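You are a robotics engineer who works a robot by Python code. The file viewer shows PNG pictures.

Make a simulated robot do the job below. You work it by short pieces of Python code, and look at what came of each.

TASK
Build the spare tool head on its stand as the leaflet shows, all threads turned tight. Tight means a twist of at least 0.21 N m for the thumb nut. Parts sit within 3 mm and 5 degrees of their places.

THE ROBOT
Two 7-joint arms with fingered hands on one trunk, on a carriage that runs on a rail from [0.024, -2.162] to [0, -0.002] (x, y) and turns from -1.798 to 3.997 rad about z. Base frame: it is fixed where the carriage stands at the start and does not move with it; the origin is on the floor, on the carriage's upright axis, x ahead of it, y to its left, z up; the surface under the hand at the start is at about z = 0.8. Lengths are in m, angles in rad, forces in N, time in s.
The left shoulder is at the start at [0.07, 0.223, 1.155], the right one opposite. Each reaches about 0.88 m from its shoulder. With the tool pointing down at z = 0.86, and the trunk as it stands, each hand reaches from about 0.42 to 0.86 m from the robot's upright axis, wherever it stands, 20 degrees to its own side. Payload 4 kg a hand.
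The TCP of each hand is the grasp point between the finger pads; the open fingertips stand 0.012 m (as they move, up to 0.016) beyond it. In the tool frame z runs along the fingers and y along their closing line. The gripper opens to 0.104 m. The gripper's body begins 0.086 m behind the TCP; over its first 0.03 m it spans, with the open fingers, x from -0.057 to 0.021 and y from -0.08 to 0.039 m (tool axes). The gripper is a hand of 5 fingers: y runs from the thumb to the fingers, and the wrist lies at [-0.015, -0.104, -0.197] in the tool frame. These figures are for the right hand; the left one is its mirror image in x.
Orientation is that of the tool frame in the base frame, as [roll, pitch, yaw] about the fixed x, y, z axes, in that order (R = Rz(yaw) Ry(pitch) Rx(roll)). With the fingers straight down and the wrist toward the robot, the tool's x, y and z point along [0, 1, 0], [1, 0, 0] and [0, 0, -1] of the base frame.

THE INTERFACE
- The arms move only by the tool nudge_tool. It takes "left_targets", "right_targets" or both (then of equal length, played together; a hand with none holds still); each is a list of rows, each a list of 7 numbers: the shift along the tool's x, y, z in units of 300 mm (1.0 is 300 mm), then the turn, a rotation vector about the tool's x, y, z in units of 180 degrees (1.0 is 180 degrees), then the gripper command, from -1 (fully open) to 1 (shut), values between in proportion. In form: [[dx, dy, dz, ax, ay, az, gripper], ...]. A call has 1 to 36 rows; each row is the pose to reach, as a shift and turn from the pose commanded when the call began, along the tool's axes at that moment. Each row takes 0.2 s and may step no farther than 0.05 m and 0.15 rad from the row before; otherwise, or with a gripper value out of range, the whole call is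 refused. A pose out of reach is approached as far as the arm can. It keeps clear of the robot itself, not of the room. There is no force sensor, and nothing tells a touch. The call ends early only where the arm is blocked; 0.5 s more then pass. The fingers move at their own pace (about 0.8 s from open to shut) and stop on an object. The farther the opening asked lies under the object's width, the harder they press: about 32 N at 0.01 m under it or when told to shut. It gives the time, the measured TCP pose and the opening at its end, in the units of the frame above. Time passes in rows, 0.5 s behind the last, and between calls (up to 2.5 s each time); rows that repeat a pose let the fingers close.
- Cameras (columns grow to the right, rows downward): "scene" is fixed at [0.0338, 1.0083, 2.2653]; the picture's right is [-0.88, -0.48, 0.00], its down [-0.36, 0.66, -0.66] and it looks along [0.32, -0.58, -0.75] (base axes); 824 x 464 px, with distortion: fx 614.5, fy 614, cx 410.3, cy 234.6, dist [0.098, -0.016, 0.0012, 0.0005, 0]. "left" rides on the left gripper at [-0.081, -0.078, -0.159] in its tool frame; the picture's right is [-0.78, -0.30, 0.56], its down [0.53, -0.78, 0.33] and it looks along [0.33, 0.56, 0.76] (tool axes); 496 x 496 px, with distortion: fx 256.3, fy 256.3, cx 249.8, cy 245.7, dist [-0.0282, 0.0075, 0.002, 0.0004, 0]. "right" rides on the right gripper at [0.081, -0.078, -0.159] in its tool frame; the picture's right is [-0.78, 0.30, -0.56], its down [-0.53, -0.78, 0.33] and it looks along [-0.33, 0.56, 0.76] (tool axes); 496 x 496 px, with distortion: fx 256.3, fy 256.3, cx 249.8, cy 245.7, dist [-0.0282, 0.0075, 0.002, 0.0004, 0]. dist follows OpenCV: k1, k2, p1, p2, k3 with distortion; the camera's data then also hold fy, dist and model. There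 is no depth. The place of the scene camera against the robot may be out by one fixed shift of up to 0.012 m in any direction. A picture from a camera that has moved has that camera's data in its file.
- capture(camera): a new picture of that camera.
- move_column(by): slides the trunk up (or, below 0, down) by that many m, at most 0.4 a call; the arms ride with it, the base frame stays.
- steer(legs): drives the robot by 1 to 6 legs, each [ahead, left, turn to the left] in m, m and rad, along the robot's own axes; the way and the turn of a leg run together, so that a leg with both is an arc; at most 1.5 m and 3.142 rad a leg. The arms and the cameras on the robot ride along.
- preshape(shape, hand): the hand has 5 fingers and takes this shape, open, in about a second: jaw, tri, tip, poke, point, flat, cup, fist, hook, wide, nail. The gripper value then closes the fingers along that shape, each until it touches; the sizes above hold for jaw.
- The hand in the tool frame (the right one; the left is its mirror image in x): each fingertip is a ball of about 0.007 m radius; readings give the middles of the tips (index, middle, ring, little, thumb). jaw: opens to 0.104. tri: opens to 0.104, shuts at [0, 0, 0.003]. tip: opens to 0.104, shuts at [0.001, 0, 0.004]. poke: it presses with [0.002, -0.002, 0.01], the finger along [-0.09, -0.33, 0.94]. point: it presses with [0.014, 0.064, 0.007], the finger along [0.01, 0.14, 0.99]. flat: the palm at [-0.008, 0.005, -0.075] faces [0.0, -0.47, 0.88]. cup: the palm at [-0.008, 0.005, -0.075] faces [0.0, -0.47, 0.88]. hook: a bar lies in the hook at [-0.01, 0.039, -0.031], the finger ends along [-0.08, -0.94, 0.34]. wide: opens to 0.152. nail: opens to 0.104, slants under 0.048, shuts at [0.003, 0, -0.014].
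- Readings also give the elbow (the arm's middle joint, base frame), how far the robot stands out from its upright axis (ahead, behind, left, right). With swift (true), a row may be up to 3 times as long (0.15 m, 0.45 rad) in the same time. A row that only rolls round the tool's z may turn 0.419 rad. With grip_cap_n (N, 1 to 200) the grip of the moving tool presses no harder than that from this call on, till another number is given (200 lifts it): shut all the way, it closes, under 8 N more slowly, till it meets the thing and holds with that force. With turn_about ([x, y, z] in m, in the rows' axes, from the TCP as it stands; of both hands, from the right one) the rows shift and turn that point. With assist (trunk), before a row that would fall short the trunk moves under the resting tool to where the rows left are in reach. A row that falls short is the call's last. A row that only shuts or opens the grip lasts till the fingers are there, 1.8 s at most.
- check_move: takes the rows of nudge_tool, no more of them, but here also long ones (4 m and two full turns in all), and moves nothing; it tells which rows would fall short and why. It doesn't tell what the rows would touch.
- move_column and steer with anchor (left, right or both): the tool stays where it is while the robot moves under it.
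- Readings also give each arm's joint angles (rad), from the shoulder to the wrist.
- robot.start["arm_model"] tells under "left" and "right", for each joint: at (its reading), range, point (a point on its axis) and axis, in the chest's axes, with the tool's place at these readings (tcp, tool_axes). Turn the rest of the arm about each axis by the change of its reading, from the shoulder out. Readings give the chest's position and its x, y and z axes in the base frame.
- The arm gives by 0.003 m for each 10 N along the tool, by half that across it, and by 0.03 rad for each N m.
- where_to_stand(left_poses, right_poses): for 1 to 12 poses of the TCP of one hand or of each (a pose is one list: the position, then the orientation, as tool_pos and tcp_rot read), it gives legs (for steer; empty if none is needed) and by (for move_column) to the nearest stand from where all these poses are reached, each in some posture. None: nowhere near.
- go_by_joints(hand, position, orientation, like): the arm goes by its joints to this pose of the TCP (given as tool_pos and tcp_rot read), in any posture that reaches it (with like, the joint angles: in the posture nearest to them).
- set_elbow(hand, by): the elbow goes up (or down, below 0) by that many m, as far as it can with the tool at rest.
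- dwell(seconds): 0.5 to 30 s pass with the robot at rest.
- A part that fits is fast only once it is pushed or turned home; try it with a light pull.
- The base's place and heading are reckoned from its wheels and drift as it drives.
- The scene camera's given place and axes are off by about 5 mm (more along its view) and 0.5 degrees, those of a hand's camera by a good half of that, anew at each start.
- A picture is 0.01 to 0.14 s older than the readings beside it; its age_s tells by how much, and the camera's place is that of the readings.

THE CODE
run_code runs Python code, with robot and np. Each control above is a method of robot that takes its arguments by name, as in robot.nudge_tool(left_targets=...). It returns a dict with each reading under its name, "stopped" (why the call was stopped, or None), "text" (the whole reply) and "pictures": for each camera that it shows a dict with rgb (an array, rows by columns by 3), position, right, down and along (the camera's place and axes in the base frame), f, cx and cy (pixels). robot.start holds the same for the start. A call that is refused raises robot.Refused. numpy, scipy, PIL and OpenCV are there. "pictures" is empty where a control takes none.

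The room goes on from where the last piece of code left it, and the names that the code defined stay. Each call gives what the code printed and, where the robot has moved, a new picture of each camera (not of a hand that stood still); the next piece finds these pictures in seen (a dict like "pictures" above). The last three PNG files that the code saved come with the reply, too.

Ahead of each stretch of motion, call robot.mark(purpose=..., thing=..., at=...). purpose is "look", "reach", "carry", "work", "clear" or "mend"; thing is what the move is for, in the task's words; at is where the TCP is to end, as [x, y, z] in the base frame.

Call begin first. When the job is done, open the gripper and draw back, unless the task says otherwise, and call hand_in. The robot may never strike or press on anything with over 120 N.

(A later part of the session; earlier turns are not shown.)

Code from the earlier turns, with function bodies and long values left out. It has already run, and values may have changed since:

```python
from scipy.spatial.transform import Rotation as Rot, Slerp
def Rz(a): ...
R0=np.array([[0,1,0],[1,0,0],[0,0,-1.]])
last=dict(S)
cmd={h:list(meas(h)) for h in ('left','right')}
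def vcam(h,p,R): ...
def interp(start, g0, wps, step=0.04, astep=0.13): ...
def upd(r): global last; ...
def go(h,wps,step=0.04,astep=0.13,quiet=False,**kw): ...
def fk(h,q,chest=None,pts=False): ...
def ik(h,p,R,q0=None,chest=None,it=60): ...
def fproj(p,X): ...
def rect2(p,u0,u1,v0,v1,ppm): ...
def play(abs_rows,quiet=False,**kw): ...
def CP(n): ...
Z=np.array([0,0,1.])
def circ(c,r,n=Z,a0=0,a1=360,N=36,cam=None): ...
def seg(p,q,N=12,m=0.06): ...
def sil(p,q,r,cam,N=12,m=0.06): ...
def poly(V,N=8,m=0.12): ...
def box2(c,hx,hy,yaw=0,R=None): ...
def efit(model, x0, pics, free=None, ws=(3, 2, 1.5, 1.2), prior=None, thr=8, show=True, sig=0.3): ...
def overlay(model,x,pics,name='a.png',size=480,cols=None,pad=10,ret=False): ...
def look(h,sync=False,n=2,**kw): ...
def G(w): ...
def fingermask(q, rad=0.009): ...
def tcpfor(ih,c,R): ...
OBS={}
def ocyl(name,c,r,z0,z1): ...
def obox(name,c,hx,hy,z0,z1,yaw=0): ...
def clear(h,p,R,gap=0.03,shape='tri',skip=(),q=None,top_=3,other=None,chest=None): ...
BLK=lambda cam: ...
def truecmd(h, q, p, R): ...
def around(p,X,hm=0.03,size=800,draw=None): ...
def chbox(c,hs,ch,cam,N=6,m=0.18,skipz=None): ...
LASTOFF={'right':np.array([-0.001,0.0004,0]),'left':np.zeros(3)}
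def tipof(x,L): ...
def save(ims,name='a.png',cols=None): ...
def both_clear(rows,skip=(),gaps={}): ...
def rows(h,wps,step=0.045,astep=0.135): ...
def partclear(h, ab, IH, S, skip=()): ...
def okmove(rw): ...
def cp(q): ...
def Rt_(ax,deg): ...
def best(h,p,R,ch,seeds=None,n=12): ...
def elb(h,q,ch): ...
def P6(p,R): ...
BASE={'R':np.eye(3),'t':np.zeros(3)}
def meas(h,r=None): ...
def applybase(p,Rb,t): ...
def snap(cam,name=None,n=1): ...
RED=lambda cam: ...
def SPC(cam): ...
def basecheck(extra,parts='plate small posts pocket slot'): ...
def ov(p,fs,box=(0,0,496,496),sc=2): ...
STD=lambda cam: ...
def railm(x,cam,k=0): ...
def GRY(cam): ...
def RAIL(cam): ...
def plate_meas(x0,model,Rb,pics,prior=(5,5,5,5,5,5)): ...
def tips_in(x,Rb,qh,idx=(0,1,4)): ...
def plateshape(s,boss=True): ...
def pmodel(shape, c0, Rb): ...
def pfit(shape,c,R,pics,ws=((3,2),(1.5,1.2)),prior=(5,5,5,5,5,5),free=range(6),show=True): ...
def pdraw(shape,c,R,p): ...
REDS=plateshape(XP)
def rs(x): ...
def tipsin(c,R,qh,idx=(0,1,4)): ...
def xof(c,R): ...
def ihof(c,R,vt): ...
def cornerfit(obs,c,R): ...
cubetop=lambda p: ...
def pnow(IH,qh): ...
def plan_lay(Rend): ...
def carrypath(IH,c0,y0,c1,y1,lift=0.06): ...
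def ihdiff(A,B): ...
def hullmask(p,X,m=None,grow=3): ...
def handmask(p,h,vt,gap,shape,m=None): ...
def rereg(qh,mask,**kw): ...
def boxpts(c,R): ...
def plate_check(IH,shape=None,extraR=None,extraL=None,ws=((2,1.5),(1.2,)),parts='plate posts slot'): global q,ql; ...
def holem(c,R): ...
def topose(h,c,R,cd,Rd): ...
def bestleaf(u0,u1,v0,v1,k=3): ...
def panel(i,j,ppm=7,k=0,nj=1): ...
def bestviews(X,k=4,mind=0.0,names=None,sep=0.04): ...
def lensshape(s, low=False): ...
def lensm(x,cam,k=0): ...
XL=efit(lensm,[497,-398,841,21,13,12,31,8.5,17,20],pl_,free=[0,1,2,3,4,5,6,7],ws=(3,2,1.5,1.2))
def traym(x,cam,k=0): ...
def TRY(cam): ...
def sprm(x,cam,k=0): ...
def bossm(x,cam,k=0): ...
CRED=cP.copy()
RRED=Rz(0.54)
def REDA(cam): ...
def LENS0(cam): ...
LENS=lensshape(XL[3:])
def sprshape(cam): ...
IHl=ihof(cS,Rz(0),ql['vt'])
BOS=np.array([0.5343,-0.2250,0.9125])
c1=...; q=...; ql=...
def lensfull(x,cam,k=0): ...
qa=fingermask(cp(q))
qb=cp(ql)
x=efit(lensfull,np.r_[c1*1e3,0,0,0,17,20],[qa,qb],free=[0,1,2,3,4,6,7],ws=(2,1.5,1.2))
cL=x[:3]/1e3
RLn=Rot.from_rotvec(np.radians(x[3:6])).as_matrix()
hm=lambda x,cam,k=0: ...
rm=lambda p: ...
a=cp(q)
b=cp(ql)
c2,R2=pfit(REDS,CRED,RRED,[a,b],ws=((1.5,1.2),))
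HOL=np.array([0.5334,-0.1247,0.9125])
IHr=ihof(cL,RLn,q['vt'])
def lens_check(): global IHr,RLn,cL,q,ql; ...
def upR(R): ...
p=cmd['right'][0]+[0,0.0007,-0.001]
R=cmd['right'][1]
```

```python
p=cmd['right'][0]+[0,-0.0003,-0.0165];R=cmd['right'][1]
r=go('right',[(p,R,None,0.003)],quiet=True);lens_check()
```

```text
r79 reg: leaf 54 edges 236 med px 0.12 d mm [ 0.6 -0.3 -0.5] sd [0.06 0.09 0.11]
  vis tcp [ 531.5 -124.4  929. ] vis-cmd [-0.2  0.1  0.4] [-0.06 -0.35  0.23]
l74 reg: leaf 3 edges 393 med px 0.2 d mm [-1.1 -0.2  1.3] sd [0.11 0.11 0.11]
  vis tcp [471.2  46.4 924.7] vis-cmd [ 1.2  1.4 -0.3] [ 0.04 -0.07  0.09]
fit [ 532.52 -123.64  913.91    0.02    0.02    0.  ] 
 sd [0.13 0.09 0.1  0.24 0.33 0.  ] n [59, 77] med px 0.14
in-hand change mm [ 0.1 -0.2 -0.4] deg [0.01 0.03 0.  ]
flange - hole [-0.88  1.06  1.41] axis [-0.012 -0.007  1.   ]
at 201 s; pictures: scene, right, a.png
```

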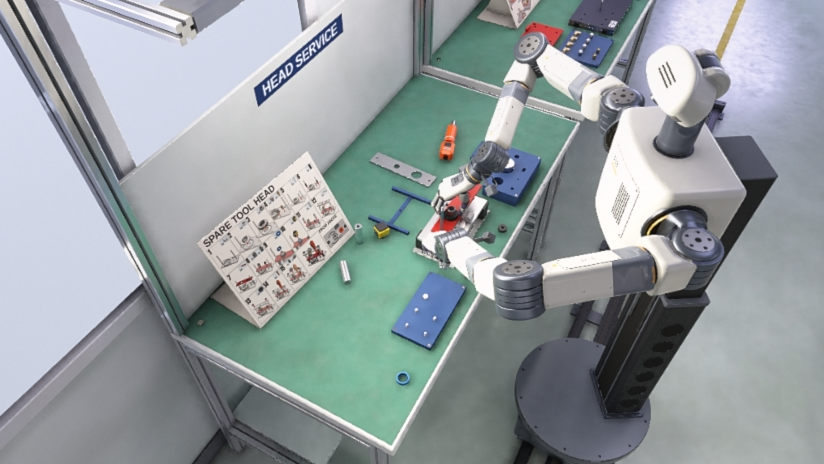

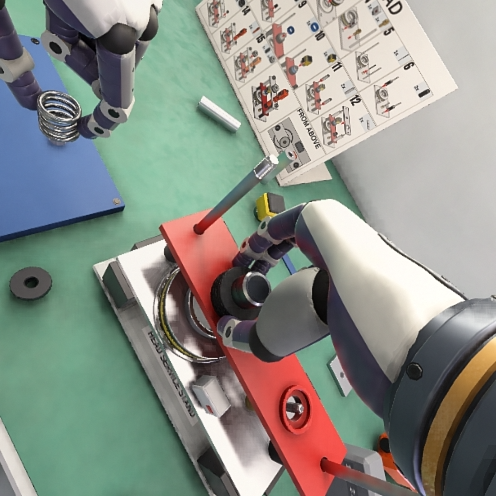

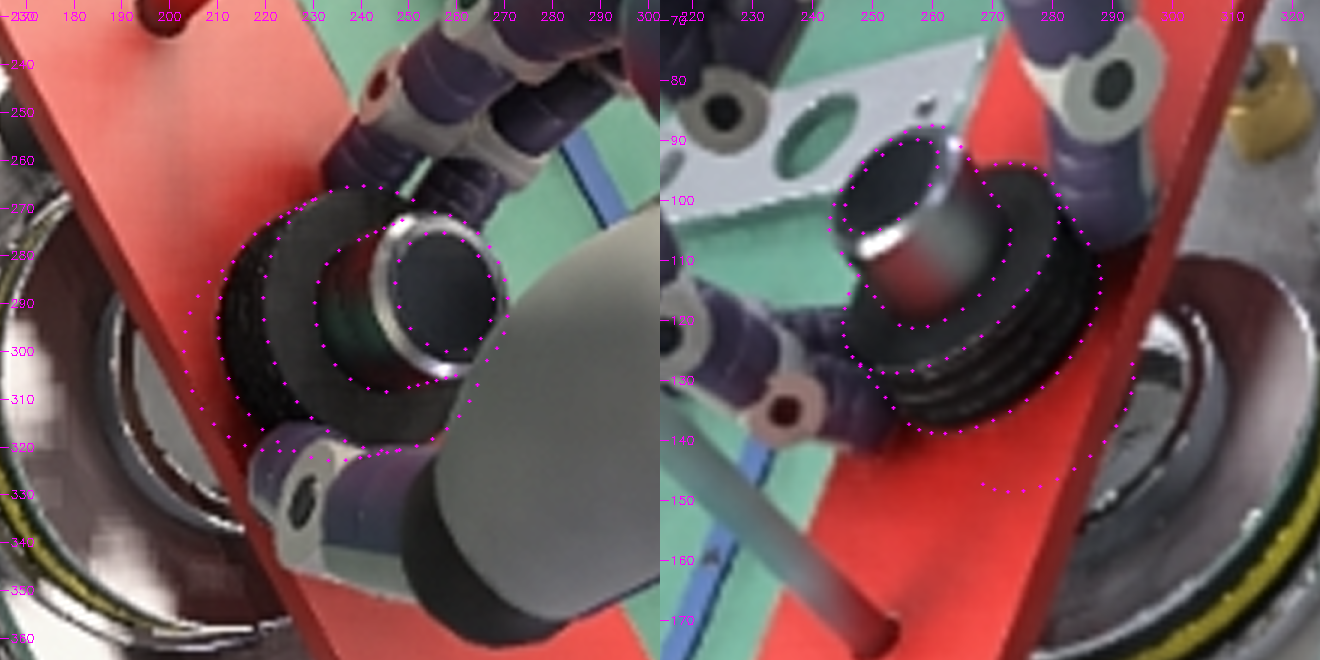

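```python
def cubeshape(s):
    # origin: middle of the mount's underside; +x = connector face ; s: top half, top z, body half x, half y, z0, z1, chamfer, mount r
    s=np.array(s)/1e3
    def sh(cam):
        L=poly(box2([0,0,s[1]],s[0],s[0]),N=7,m=0.15) if cam[2]>s[1] else []
        L+=chbox([0,0,(s[4]+s[5])/2],[s[2],s[3],(s[5]-s[4])/2],s[6],np.array(cam),N=6)
        L+=[circ(np.zeros(3),s[7],Z,a0=-40,a1=40,N=8,cam=cam)]
        return L
    return sh
RbC=Rz(63);cC0=np.array([0.728,-0.0455,0.7986])
def cubem(x,cam,k=0):
    R=Rz(x[3])@RbC;c=x[:3]/1e3
    return [(c+W@R.T,T@R.T) for W,T in cubeshape(x[4:])(RbC.T@(cam-cC0))]
vc=bestviews([0.728,-0.0455,0.82],10,names=['r55','r57','r58','r60','r63','r65','r53','r54','l44','l46','l43','l42','l41','r73','l51'],sep=0.03)
pc=[CP(n) for n in('r57','r58','r63','r55','l44','l46','r53','r65')]
x0=np.array([728,-45.5,798.6,0,14.8,39.5,17.7,17.7,7,35.5,2,16.5])
XC=efit(cubem,x0,pc,free=[0,1,3,4,5,6,7,8,9,10,11],ws=(2,1.5,1.2,1))
overlay(cubem,XC,pc,size=490)
```

```text
[('r65', np.float64(0.18)), ('r60', np.float64(0.21)), ('r57', np.float64(0.24)), ('l46', np.float64(0.31)), ('l44', np.float64(0.35)), ('l51', np.float64(0.37)), ('r54', np.float64(0.38)), ('r55', np.float64(0.41)), ('l41', np.float64(0.42)), ('r53', np.float64(0.43))]
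fit [727.77 -46.68 798.6   -0.56  16.24  39.27  18.95  17.8    8.33  39.27   2.7   16.75] 
 sd [0.04 0.04 0.   0.14 0.04 0.06 0.08 0.05 0.12 0.11 0.16 0.08] n [67, 62, 72, 77, 76, 74, 76, 68] med px 0.23
at 201 s; pictures: a.png
```

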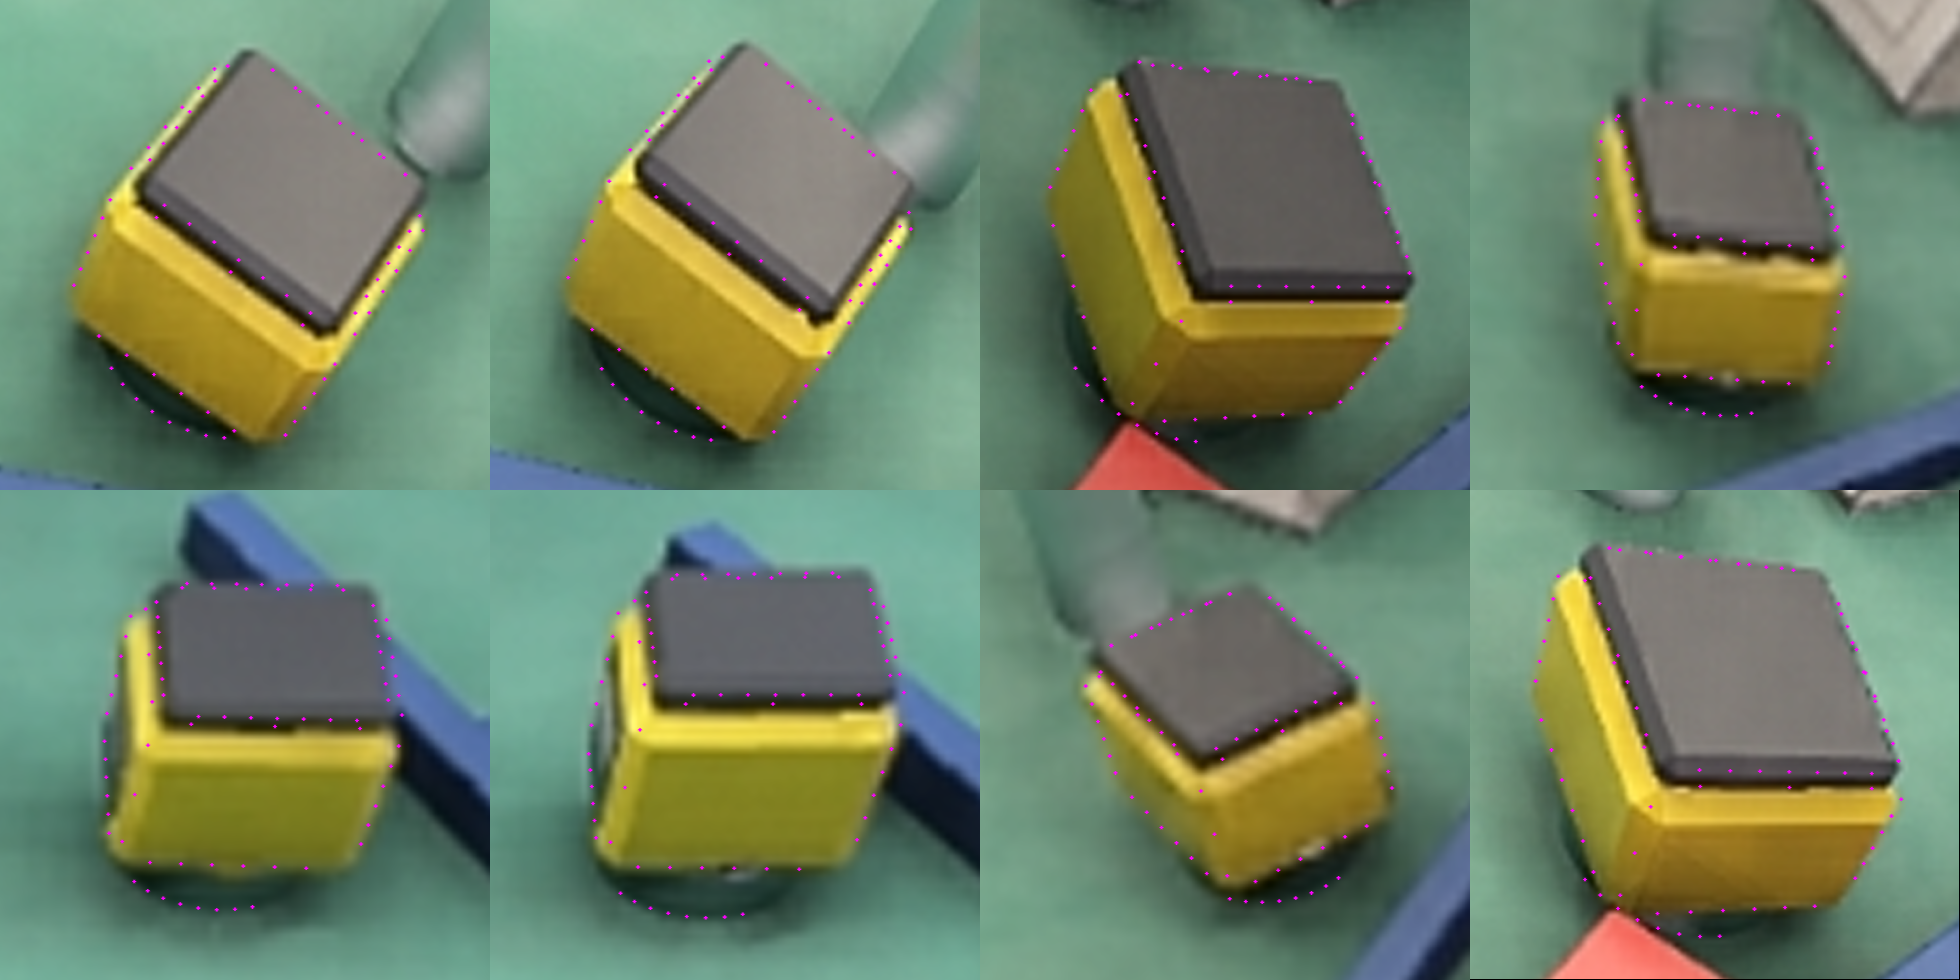

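```python
def cbox(c,hs,ch,cam,cref,href,skip=(),N=6,m=0.12):
    # edges of the six main faces of a chamfered box; visibility from the fixed reference size
    c=np.array(c,float);hs=np.array(hs,float);L=[];v=np.array(cam)-np.array(cref);href=np.array(href)
    for a in range(3):
        for sa in(-1,1):
            if (a,sa) in skip: continue
            fa=sa*v[a]-href[a]
            for b in range(3):
                if b==a: continue
                k=3-a-b
                for sb in(-1,1):
                    fc=(sa*v[a]-href[a]+sb*v[b]-href[b])
                    if max(fa,fc)<0.012: continue
                    o=np.zeros(3);o[a]=sa*hs[a];o[b]=sb*(hs[b]-ch);d=np.zeros(3);d[k]=hs[k]-ch
                    if href[k]<0.005: continue
                    L.append(seg(c+o-d,c+o+d,N,m))
    return L
def cubeshape(s):
    # s: top half, top z, top chamfer, body half x, half y, z0, z1, chamfer, mount r
    s=np.array(s)/1e3
    def sh(cam):
        cam=np.array(cam)
        L=cbox([0,0,s[1]-0.003],[s[0],s[0],0.003],s[2],cam,[0,0,0.037],[0.016,0.016,0.003],skip=((2,-1),))
        L=[l for l in L if l[0][:,2].min()>s[1]-0.0031]
        L+=cbox([0,0,(s[5]+s[6])/2],[s[3],s[4],(s[6]-s[5])/2],s[7],cam,[0,0,0.022],[0.018,0.018,0.014],skip=((2,1),))
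        L+=[circ(np.zeros(3),s[8],Z,a0=-30,a1=30,N=8,cam=cam)]
        return L
    return sh
x0=np.array([728,-46,798.6,0,16,40.5,1.5,18,18,7,36,2.2,16.])
XC=efit(cubem,x0,pc,free=[0,1,3,4,5,6,7,8,9,10,11,12],ws=(1.5,1.2,1,1))
overlay(cubem,XC,pc,size=490)
```

```text
fit [727.7  -46.6  798.6   -0.72  16.85  41.4    2.28  19.2   18.06   8.24  35.54   3.14  16.79] 
 sd [0.03 0.03 0.   0.1  0.03 0.06 0.05 0.04 0.03 0.1  0.11 0.07 0.08] n [93, 84, 99, 100, 107, 100, 101, 91] med px 0.19
at 201 s; pictures: a.png
```

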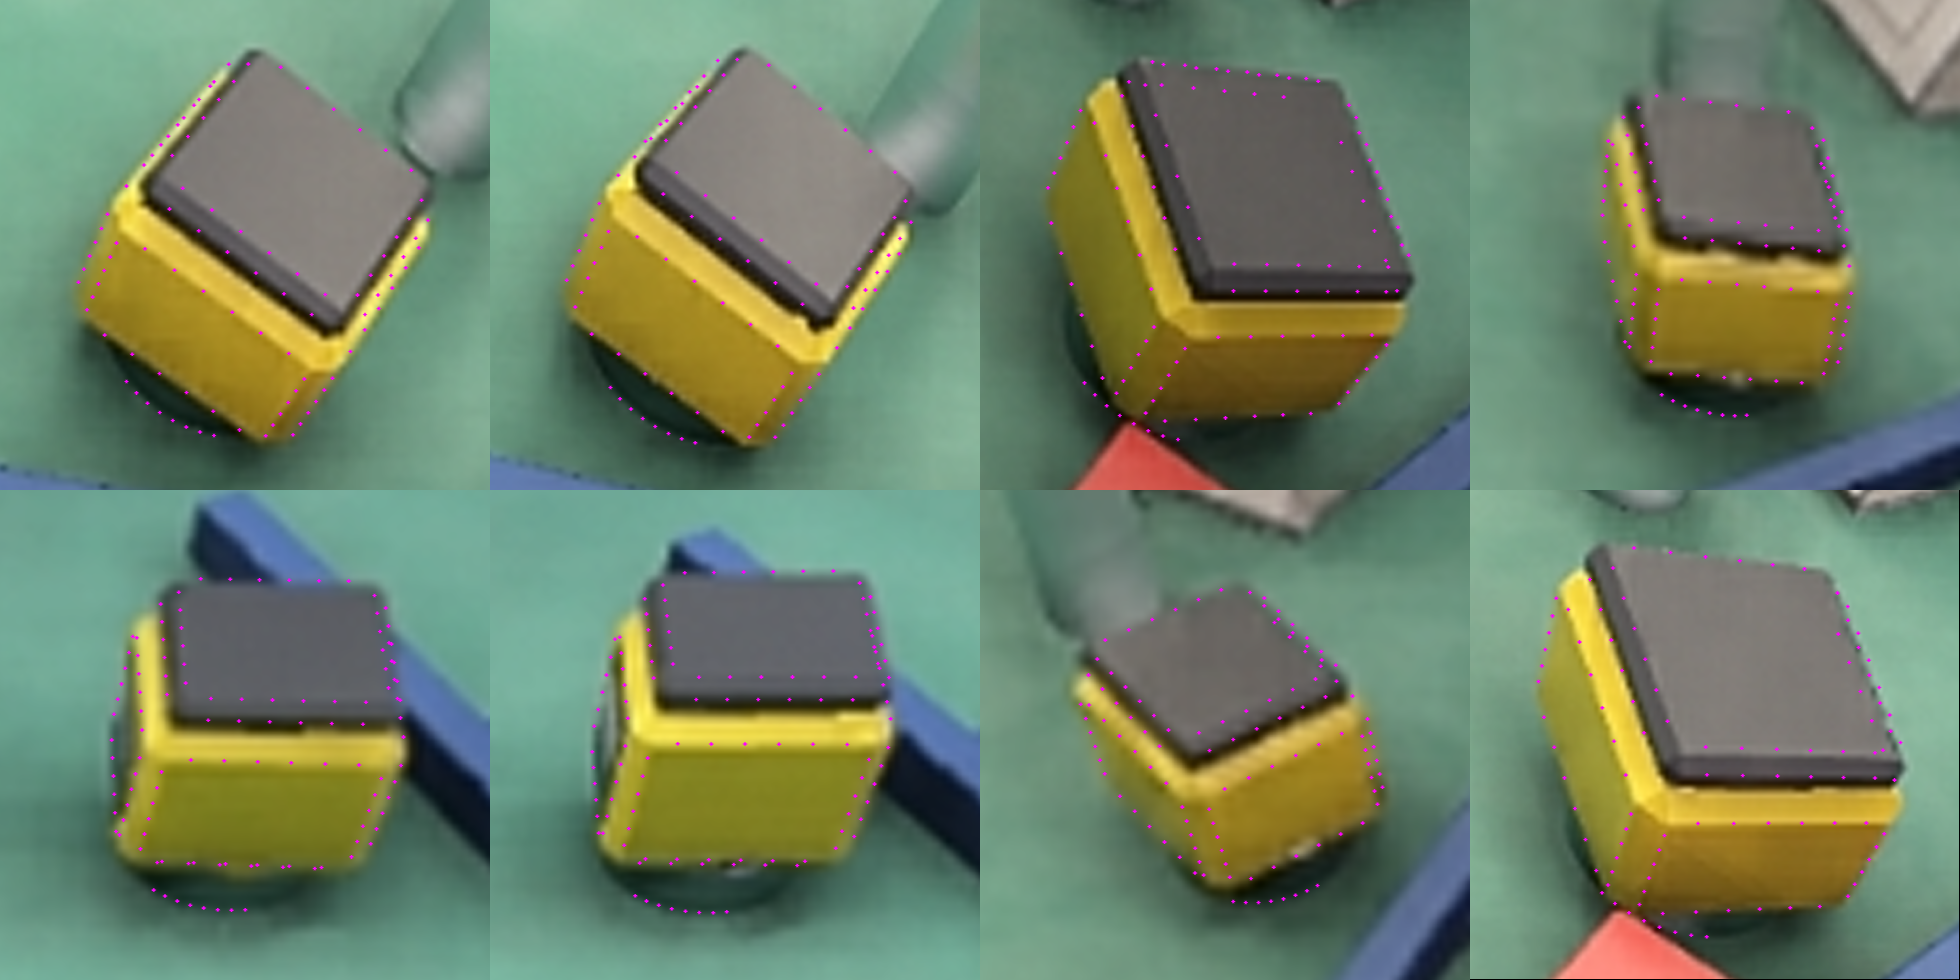

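```python
CLN=np.array([0.5326,-0.1238,0.9136])
ocyl('lens',CLN,0.021,0.9125,0.929);ocyl('lenstop',CLN,0.0122,0.9125,0.9467)
CUBE=cubeshape(XC[4:]);cC=XC[:3]/1e3;RC=Rz(63+XC[3]);obox('cube',cC,0.0192,0.0181,0.798,0.840,63+XC[3])
RgC=Rz(63+XC[3]-90)@R0;gC=np.r_[cC[:2],0.823]-RgC@np.array([0,0.0005,0.0036])
p0,R0c=cmd['right']
rr=[(p0+[0,0,0.001],R0c,G(0.054))]*2+interp((p0+[0,0,0.001],R0c),G(0.054),[(p0+[0,0,0.022],R0c,None,0.012),([0.555,-0.128,0.978],Rz(30)@R0,None),([0.63,-0.11,0.985],Rz(10)@R0,None),([0.70,-0.065,0.94],Rz(-16)@R0,G(0.05)),(gC+[0,0,0.045],RgC,None,0.03)],0.04,0.135)
rw={'right':rr};both_clear(rw,skip=('red',),gaps={'left':0.022,'right':0.052});okmove(rw)
qe=np.array(last['right_joint angles'])
for p,R,g in rr+[(gC,RgC,0)]: qe,e=ik('right',p,R,qe)
print(qe.round(2),e,fk('right',qe,None,True)[2][3],clear('right',gC,RgC,0.05,'tri',q=qe,top_=6))
```

```text
rows {'right': 15} [(3.6, 'right', 'lens', 'index', 0), (9.4, 'right', 'lenstop', 'thumb', 4), (21.7, 'right', 'cube', 'index', 14), (23.0, 'right', 'postL', 'index', 0), (27.3, 'right', 'ringlight', 'middle', 0), (27.9, 'right', 'spL', 'index', 0), (45.1, 'right', 'leaf1', 'index', 14)] {'right': np.float64(0.0002)} {'right': [1.3, 0.5, -1.9, 1.1, 0.9, -1.3, 2.0]}
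every row is in reach
[ 1.23  0.46 -1.87  1.    0.84 -1.19  1.98] 4.2212290364970344e-05 [ 0.5023 -0.255   1.1901] [(4.9, 'cube', 'thumb'), (9.6, 'railL', 'middle'), (14.1, 'table', 'index'), (32.5, 'leaf0', 'index'), (40.6, 'leaf1', 'index'), (42.5, 'postL', 'forearm')]
at 201 s; pictures: scene
```

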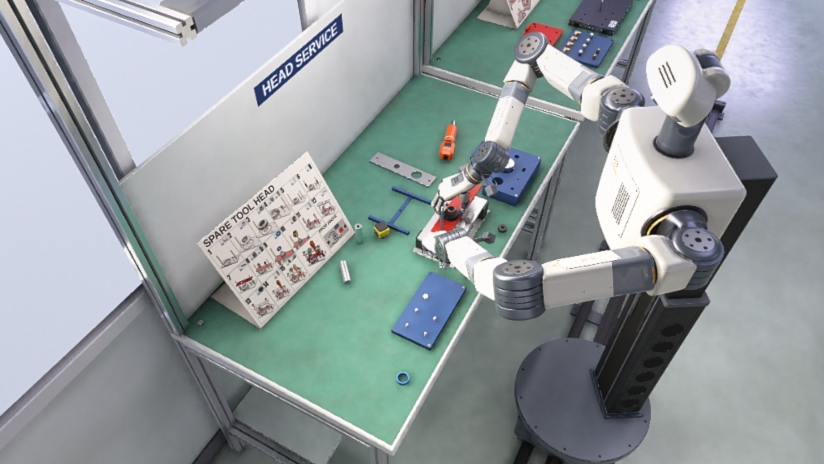

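```python
robot.mark(purpose='reach',thing='camera cube',at=[float(v) for v in gC])
r=play({'right':rr[:12]},quiet=True);print(last['right_elbow'])
rw={'right':rr[12:]};both_clear(rw,gaps={'left':0.022})
if last['right_elbow'][2]>1.2:
    r=play(rw);print(last['right_elbow'],last['right_joint angles'])
    def LENS1(cam): return [(W+CLN,T) for W,T in LENS(np.array(cam)-CLN)]
    q=look('right',parts='plate',extra=[RAIL]);ql=look('left',parts='plate posts',extra=[REDA,RAIL,TRY])
    cC,RC=pfit(CUBE,cC,RC,[fingermask(cp(q))],ws=((1.5,1.2),),free=[0,1,5]);print(cC,np.degrees(np.arctan2(RC[1,0],RC[0,0])))
    cL,RLn=pfit(LENS,CLN,np.eye(3),[ql],ws=((1.5,1.2),),free=[0,1,2],prior=(1,1,1,1,1,1))
    save([around(q,cC+[0,0,0.02],0.05,660,draw=[pdraw(CUBE,cC,RC,q)]),around(ql,cL,0.05,660,draw=[pdraw(LENS,cL,RLn,ql)])],'a.png')
    qe,e=ik('right',gC,RgC);print(clear('right',gC,RgC,0.05,'tri',q=qe,top_=6))
```

```text
[0.5156, -0.3384, 1.2592]
rows {'right': 3} [(21.3, 'right', 'cube', 'index', 2), (45.4, 'right', 'leaf1', 'index', 2), (46.9, 'right', 'leaf0', 'index', 2), (48.0, 'right', 'silver1', 'index', 2), (67.5, 'right', 'postL', 'wrist', 1), (84.1, 'right', 'stand', 'thumb', 0)] {'right': np.float64(0.0002)} {'right': [1.3, 0.5, -1.8, 1.1, 0.8, -1.3, 2.0]}
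right pos [ 0.7252 -0.0462  0.8713] err mm [-2.   0.1 -0.3] rot err deg [ 0.08 -0.21  0.04] gap 0.0498 t 205.2
[0.5112, -0.2734, 1.2156] [1.29, 0.531, -1.84, 1.129, 0.841, -1.276, 1.972]
r80 reg: leaf 6 edges 72 med px 0.14 d mm [ 0.3 -0.5  0.8] sd [0.24 0.21 0.18]
  vis tcp [726.  -47.6 871.9] vis-cmd [-1.2 -1.2  0.3] [ 0.21 -0.07 -0.07]
l75 reg: leaf 2 edges 406 med px 0.19 d mm [-1.2 -0.   1.4] sd [0.11 0.11 0.11]
  vis tcp [471.3  46.7 924.5] vis-cmd [ 1.3  1.7 -0.5] [ 0.04 -0.05  0.06]
fit [727.51 -47.58 798.6    0.     0.    -0.07] 
 sd [0.06 0.07 0.   0.   0.   0.26] n [80] med px 0.16
[ 0.7275 -0.0476  0.7986] 62.21321968832832
fit [ 532.11 -124.21  913.71    0.      0.      0.  ] 
 sd [0.33 0.32 0.3  0.   0.   0.  ] n [98] med px 0.28
[(4.9, 'cube', 'thumb'), (9.6, 'railL', 'middle'), (14.1, 'table', 'index'), (32.5, 'leaf0', 'index'), (40.6, 'leaf1', 'index'), (42.3, 'postL', 'forearm')]
at 205 s; pictures: scene, right, a.png
```

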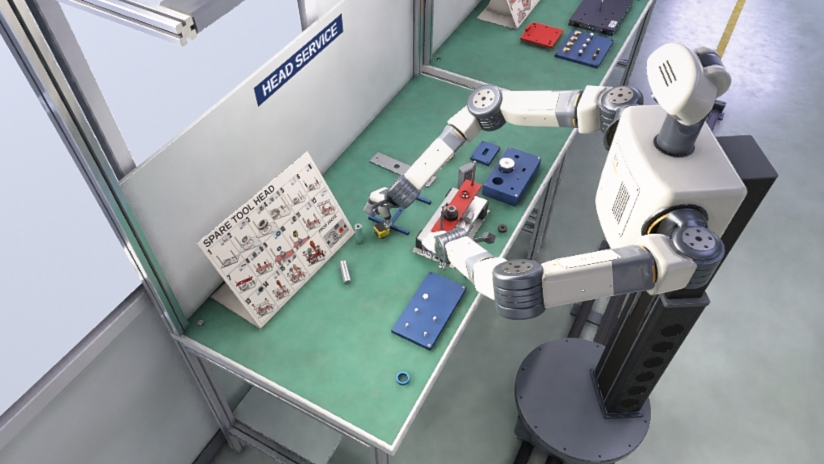

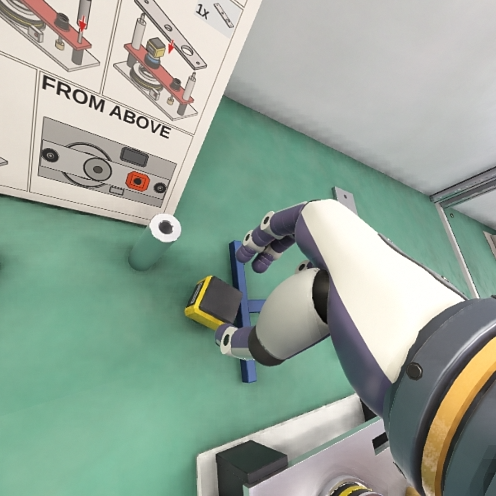

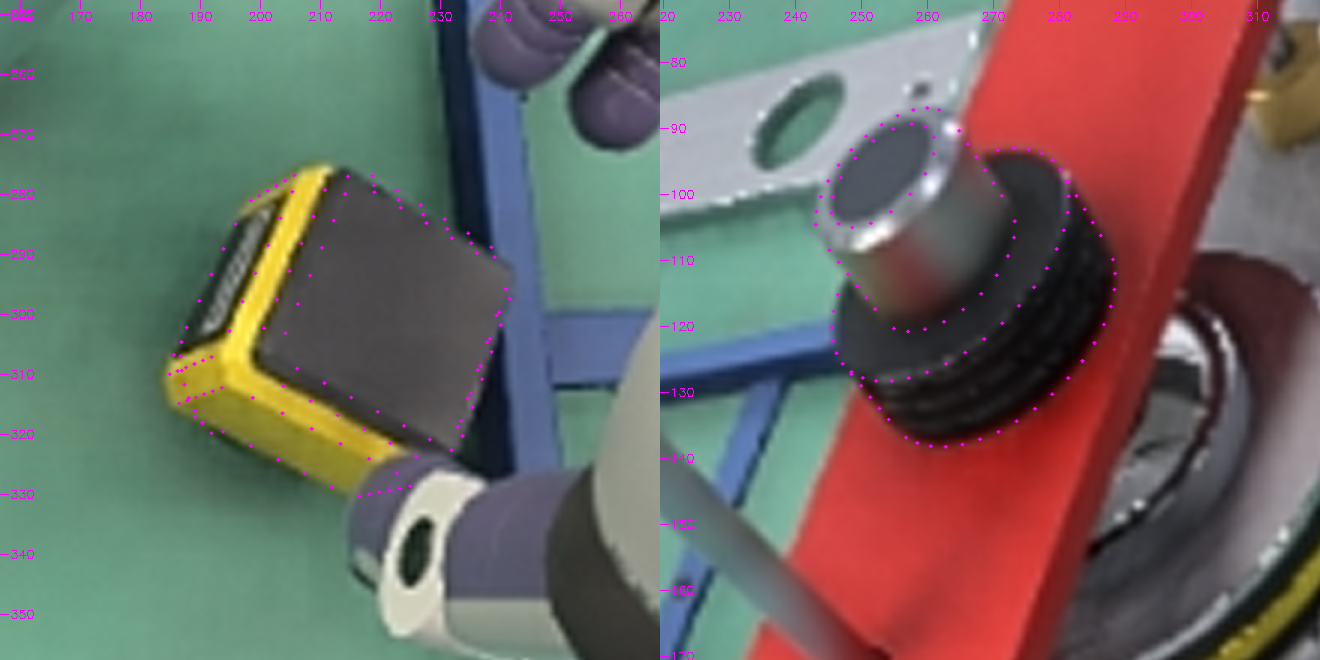

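```python
gC=np.r_[cC[:2],0.823]-RgC@np.array([0,0.0005,0.0036])
p,R=truecmd('right',q,gC,RgC)
r=go('right',[(p+[0,0,0.012],R,None,0.015),(p,R,None,0.006)],quiet=True);print(last['right_elbow'])
q=look('right',parts='plate',extra=[RAIL]);c2,R2=pfit(CUBE,cC,RC,[fingermask(cp(q))],ws=((1.5,1.2),),free=[0,1,5])
gC=np.r_[c2[:2],0.823]-RgC@np.array([0,0.0005,0.0036]);e=gC-q['vt'][0];print(e*1e3)
if np.abs(e).max()<0.003:
    p=cmd['right'][0]+e*0.8
    r=play({'right':[(p,R,G(0.042)),(p,R,1.0),(p,R,1.0)]},grip_cap_n=14)
    q=look('right',parts='plate',extra=[RAIL]);cC,RC=pfit(CUBE,c2,R2,[fingermask(cp(q))],ws=((1.5,1.2),),prior=(2,2,0.3,0.5,0.5,3));tipsin(cC,RC,q)
    save([around(q,cC+[0,0,0.02],0.05,660,draw=[pdraw(CUBE,cC,RC,q)])],'b.png')
a=rect2(CP('r80'),0.66,1.0,0.42,1.0,7);save([a],'a.png')
```

```text
[0.4968, -0.2524, 1.189]
r81 reg: leaf 3 edges 48 med px 0.19 d mm [ 0.9 -0.9  0.1] sd [0.22 0.21 0.2 ]
  vis tcp [727.2 -44.5 825.5] vis-cmd [-1.1  1.7 -0.8] [ 0.15  0.2  -0.03]
fit [727.16 -46.81 798.6    0.     0.    -0.1 ] 
 sd [0.07 0.08 0.   0.   0.   0.23] n [52] med px 0.14
[-0.5136 -2.0957  1.1196]
right pos [ 0.7283 -0.0477  0.8263] err mm [ 0.4  0.1 -0.9] rot err deg [-0.02  0.35 -0.03] gap 0.0322 t 208.4
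r82 reg: leaf 3 edges 50 med px 0.14 d mm [ 0.3  0.2 -0.5] sd [0.21 0.2  0.19]
  vis tcp [726.7 -47.8 826.2] vis-cmd [-1.2  0.  -0.9] [ 0.08  0.14 -0.12]
fit [727.39 -47.94 798.71  -0.5    0.54  -0.63] 
 sd [0.17 0.2  0.28 0.25 0.25 0.27] n [48] med px 0.13
tips in the part frame [[8.9, -22.8, 23.3], [-9.4, -22.2, 23.2], [-1.4, 23.8, 24.4]]
at 208 s; pictures: scene, right, b.png, a.png
```

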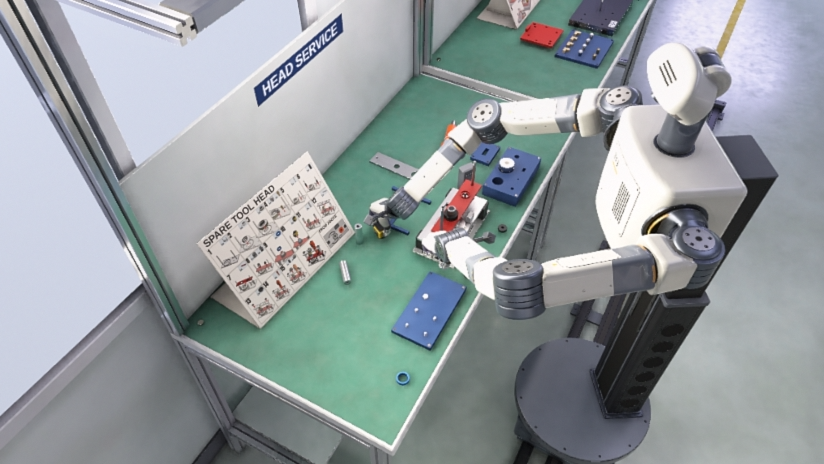

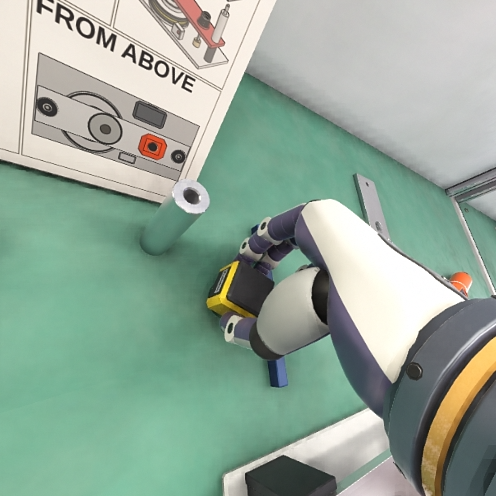

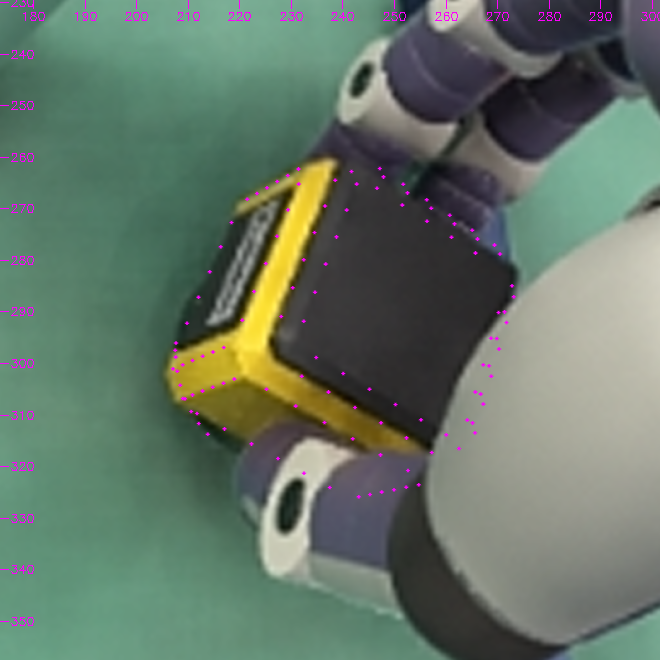

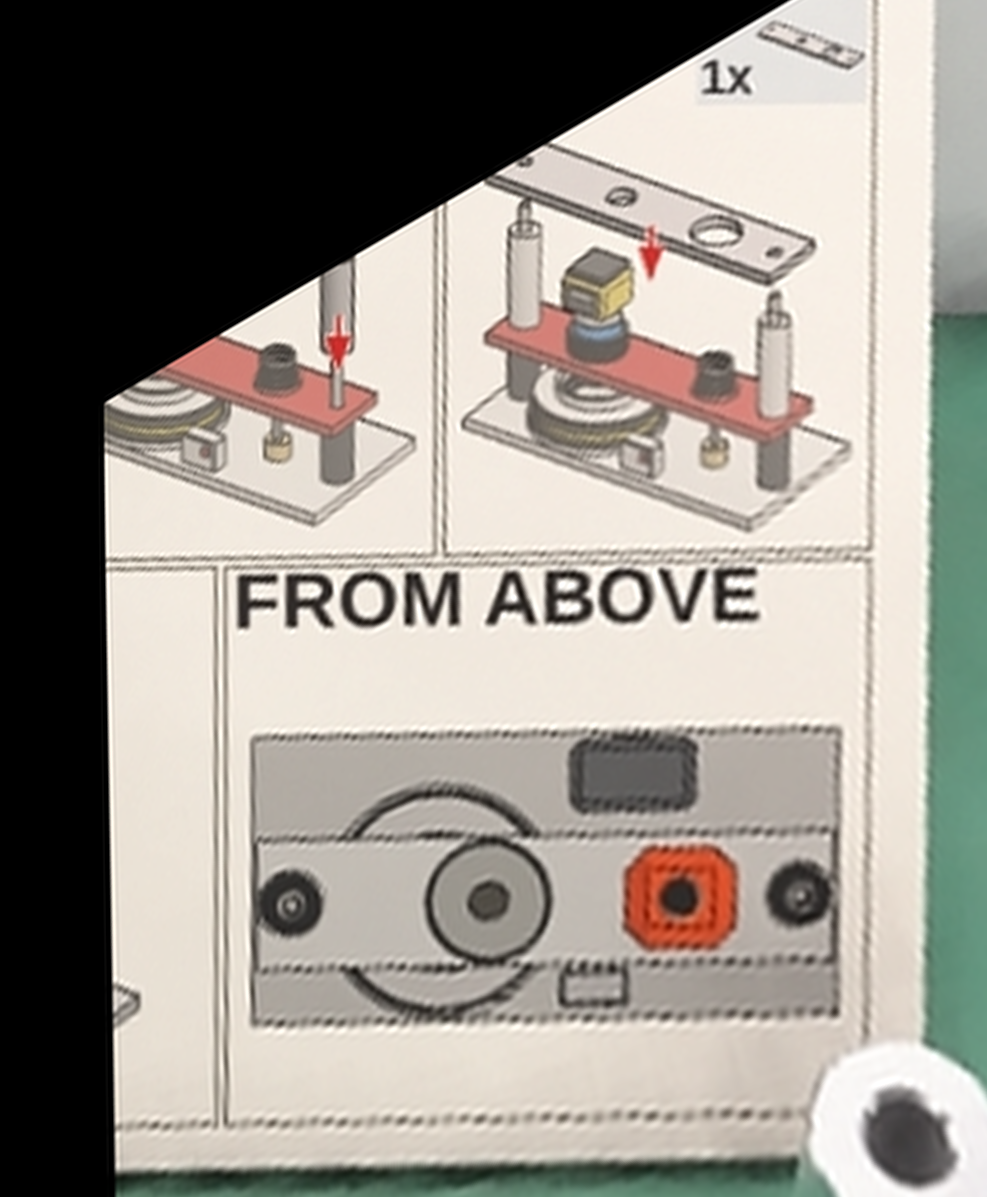

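```python
IHr=ihof(cC,RC,q['vt']);p0,R0c=cmd['right']
WR=(np.array([0.535,-0.385,0.97]),Rz(63)@R0)
rr=rows('right',[(p0+[0,0,0.03],R0c,None,0.012),([0.705,-0.09,0.93],Rz(-15)@R0,None),([0.66,-0.21,0.975],Rz(15)@R0,None),([0.625,-0.32,0.978],Rz(42)@R0,None),(*WR,None)],0.04,0.135)
rw={'right':rr};both_clear(rw,skip=('cube',),gaps={'left':0.022,'right':0.034});partclear('right',rr,IHr,np.array([[0,0,0.02,0.028]]),('cube','table'))
v=vcam('right',*WR);print(fproj(v,np.array([BOS,BOS+[0,0,0.04],CLN,CLN+[0,0,0.05]])).round())
if okmove(rw):
    robot.mark(purpose='carry',thing='camera cube',at=[float(v) for v in WR[0]])
    r=play(rw);del OBS['cube'];print(last['right_elbow'])
    before={h:meas(h) for h in cmd}
    robot.mark(purpose='carry',thing='spring',at=[0.534,-0.225,0.932])
    r=upd(robot.steer(legs=[[0.0,0.0,-0.576]],anchor='both'));print(last['robot x, y, heading'],r['stopped'])
    r=upd(robot.move_column(by=-0.09,anchor='both'));print(last['chest position'],last['left_elbow'],last['right_elbow'])
    for h in cmd: print(h,(meas(h)[0]-before[h][0]).round(4),np.degrees(Rot.from_matrix(meas(h)[1]@before[h][1].T).as_rotvec()).round(2));cmd[h]=list(meas(h))
    LASTOFF.clear();o=basecheck([REDA,BLK,TRY,RAIL],parts='plate posts');q=o['right'];ql=o['left']
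    save([ov(q,[STD,REDA,BLK,RAIL]),ov(ql,[STD,REDA,TRY,RAIL])],'a.png')
```

```text
rows {'right': 17} [(14.0, 'right', 'railL', 'middle', 0), (18.0, 'right', 'table', 'index', 0), (34.1, 'right', 'leaf0', 'index', 0), (41.9, 'right', 'leaf1', 'index', 0), (51.8, 'right', 'silver1', 'index', 3), (52.5, 'right', 'postR', 'index', 16), (57.7, 'right', 'postL', 'wrist', 3)] {'right': np.float64(0.0002)} {'right': [1.5, 2.0, -2.0, 2.0, 1.9, -0.6, -0.8]}
right part clearance [(9.9, 'railL', 0), (32.4, 'leaf0', 0), (35.9, 'silver1', 0), (46.7, 'ctrl', 16), (51.0, 'leaf1', 0)]
[[206. 162.]
 [223. 140.]
 [204.  97.]
 [222.  63.]]
every row is in reach
right pos [ 0.5346 -0.3837  0.9694] err mm [-0.4  1.3 -0.6] rot err deg [-0.08  0.04  0.02] gap 0.032 t 212.4
[0.2488, -0.6354, 1.2935]
[0.0032, -0.1497, -0.0] None
[0.0019, -0.1521, 1.2166] [0.2383, 0.3692, 1.2525] [0.2485, -0.6696, 1.2356]
left [-0.0017 -0.0009  0.0008] [0.05 0.21 0.06]
right [ 0.0009  0.002  -0.0005] [ 0.08 -0.24 -0.06]
r83 reg: leaf 77 edges 535 med px 0.19 d mm [ 1.2 -2.2  0.7] sd [0.08 0.09 0.14]
  vis tcp [ 535.6 -383.6  970.4] vis-cmd [ 0.1 -1.9  1.5] [-0.06  0.16 -0.09]
   rot deg [ 0.05  0.12 -0.05]
l76 reg: leaf 3 edges 435 med px 0.21 d mm [-0.1 -0.8  0.4] sd [0.11 0.11 0.12]
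  vis tcp [470.5  47.2 925.2] vis-cmd [0.1 1.9 0.9] [ 0.1  -0.04 -0.07]
   rot deg [ 0.12 -0.06 -0.  ]
at 219 s; pictures: scene, right, a.png
```

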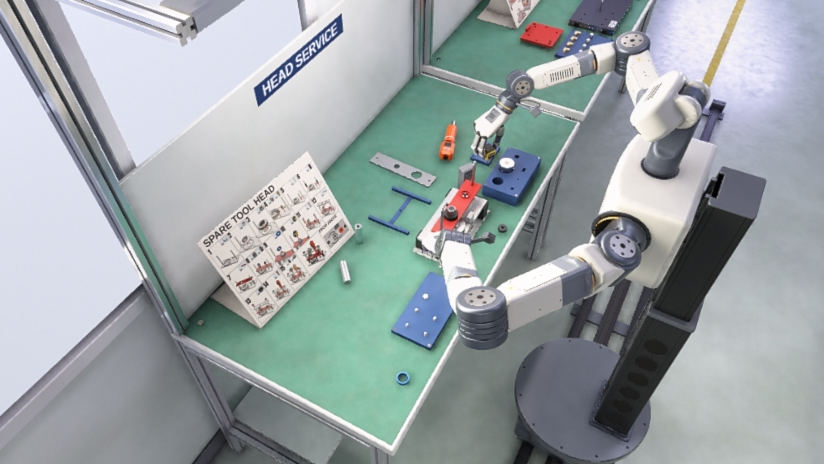

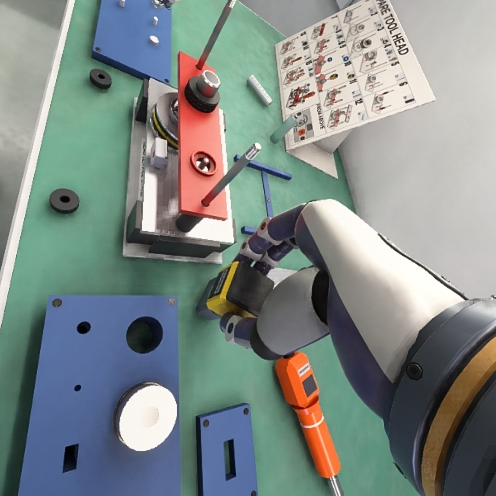

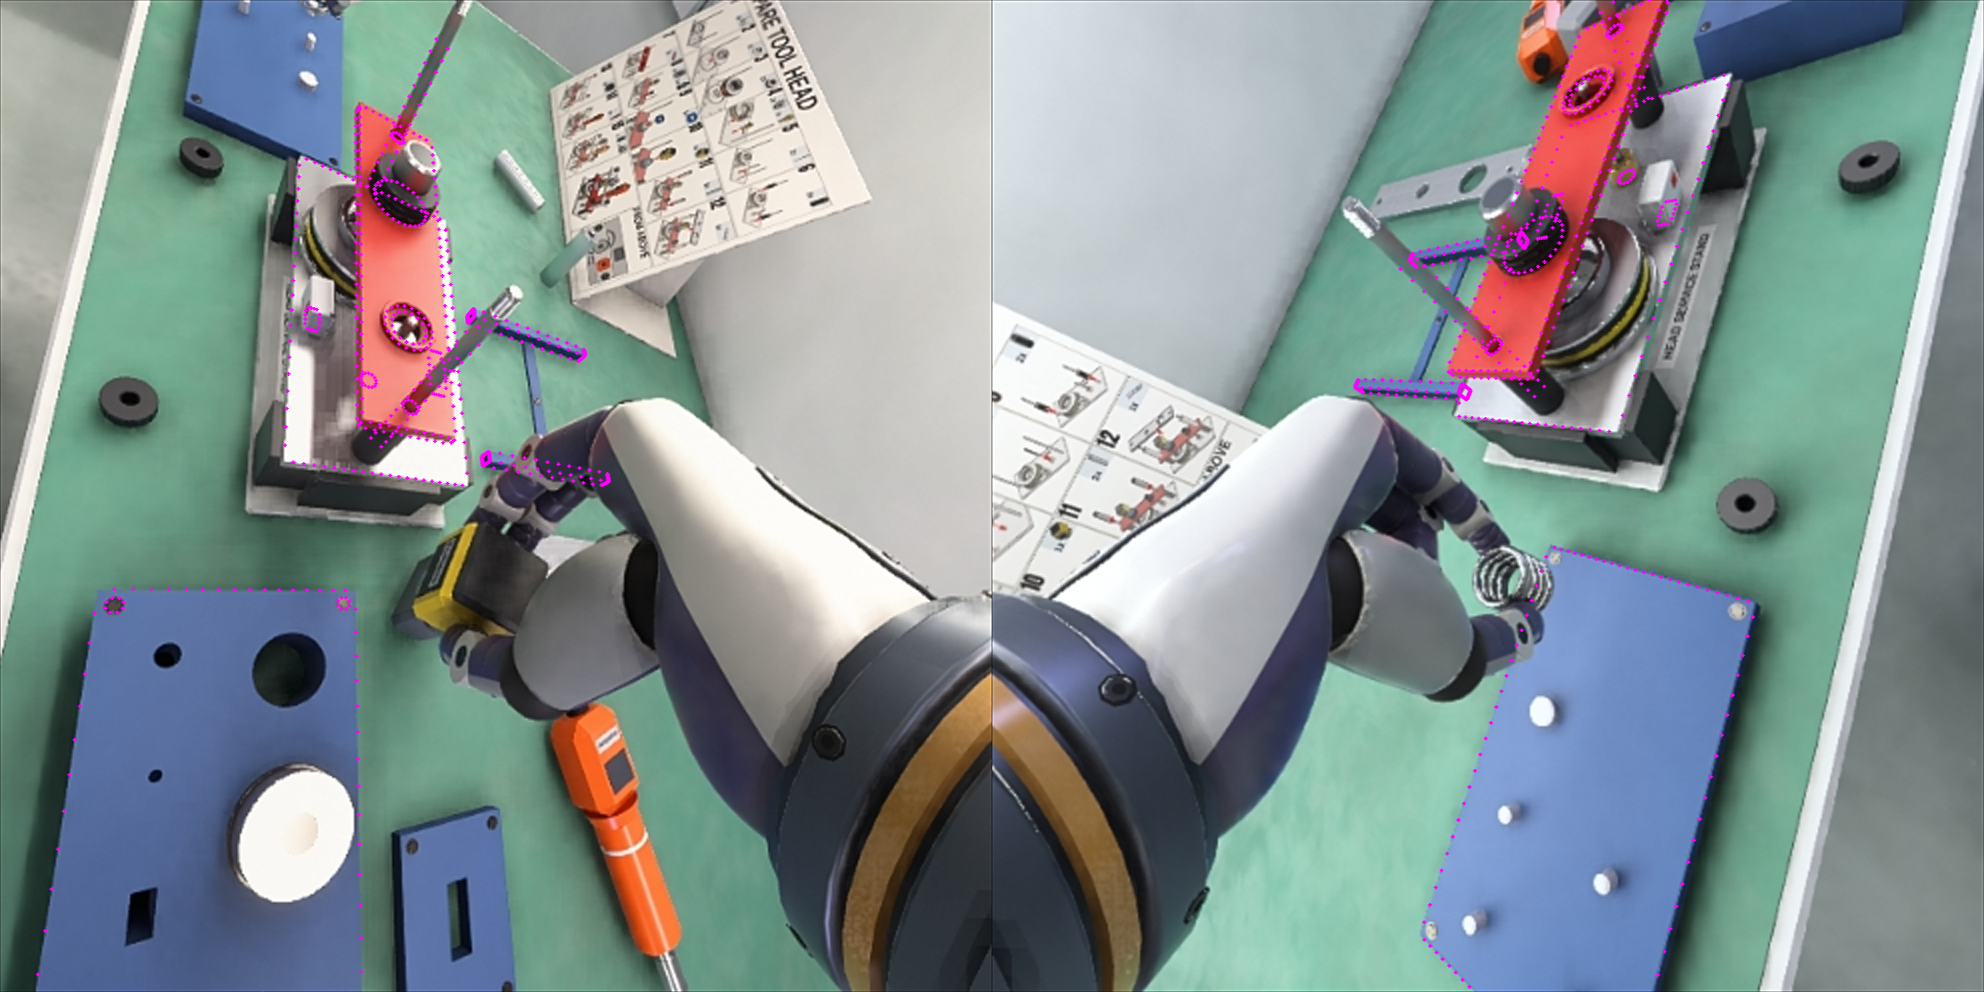

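```python
BASE['R']=Rz(0.04);BASE['t']=np.array([0.45,-0.15,0])-Rz(0.04)@np.array([0.45,-0.15,0])+np.array([0.0003,-0.0003,-0.0005]);LASTOFF.clear()
a=cp(q);a['mask']=hullmask(q,np.array([CLN+[i*0.022,j*0.022,z] for i in(-1,1) for j in(-1,1) for z in(0,0.034)]),fingermask(cp(q))['mask'])
b=cp(ql);b['mask']=hullmask(ql,np.array([CLN+[i*0.022,j*0.022,z] for i in(-1,1) for j in(-1,1) for z in(0,0.034)]))
c2,R2=pfit(REDS,CRED,RRED,[a,b],ws=((1.5,1.2),),free=[0,1,5]);print(c2,np.degrees(np.arctan2(R2[1,0],R2[0,0])))
CRED=c2;RRED=R2;BOS=CRED+RRED@np.array([0,-0.0562,0]);print(BOS)
cS,RSp=pfit(sprshape,*pnow(IHl,ql),[fingermask(cp(ql))],ws=((2,1.2),),prior=(1,1,1,3,3,1),free=range(5));IHl=ihof(cS,RSp,ql['vt'])
tl,Rtl=truecmd('left',ql,*tcpfor(IHl,BOS+[0,0,0.0215+0.014],upR(Rz(25)@RSp)))
rl=rows('left',[([0.465,-0.02,0.955],Rz(-42)@R0,None),([0.468,-0.10,0.975],Rz(-35)@R0,None),([0.485,-0.18,0.975],Rz(-26)@R0,None),(tl+[-0.008,0.005,0.012],Rtl,None),(tl,Rtl,None,0.012)],0.035)
rw={'left':rl};both_clear(rw,gaps={'left':0.022,'right':0.034});partclear('left',rl,IHl,np.array([[0,0,-0.011,0.016]]));ok=okmove(rw)
```

```text
fit [ 533.64 -168.43  912.5     0.      0.      0.11] 
 sd [0.04 0.06 0.   0.   0.   0.03] n [146, 155] med px 0.2
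[ 0.5336 -0.1684  0.9125] 0.647789921189487
[ 0.5343 -0.2246  0.9125]
fit [472.01  45.08 926.7   -0.91  -3.32   0.  ] 
 sd [0.42 0.13 0.6  0.66 0.61 0.  ] n [29] med px 0.21
rows {'left': 13} [(13.4, 'left', 'postL', 'little', 5), (14.3, 'left', 'boss', 'index', 12), (15.7, 'left', 'bit', 'index', 12), (18.8, 'left', 'red', 'index', 12), (23.5, 'left', 'postR', 'palm', 12), (32.7, 'left', 'lenstop', 'index', 6), (39.6, 'left', 'lens', 'index', 6)] {'left': np.float64(0.0002)} {'left': [1.7, 0.2, -1.9, 1.7, 1.0, -1.1, 1.4]}
left part clearance [(1.1, 'bit', 12), (3.1, 'boss', 12), (7.6, 'red', 12), (27.9, 'postR', 12), (31.7, 'lenstop', 7)]
every row is in reach
at 219 s; pictures: scene
```

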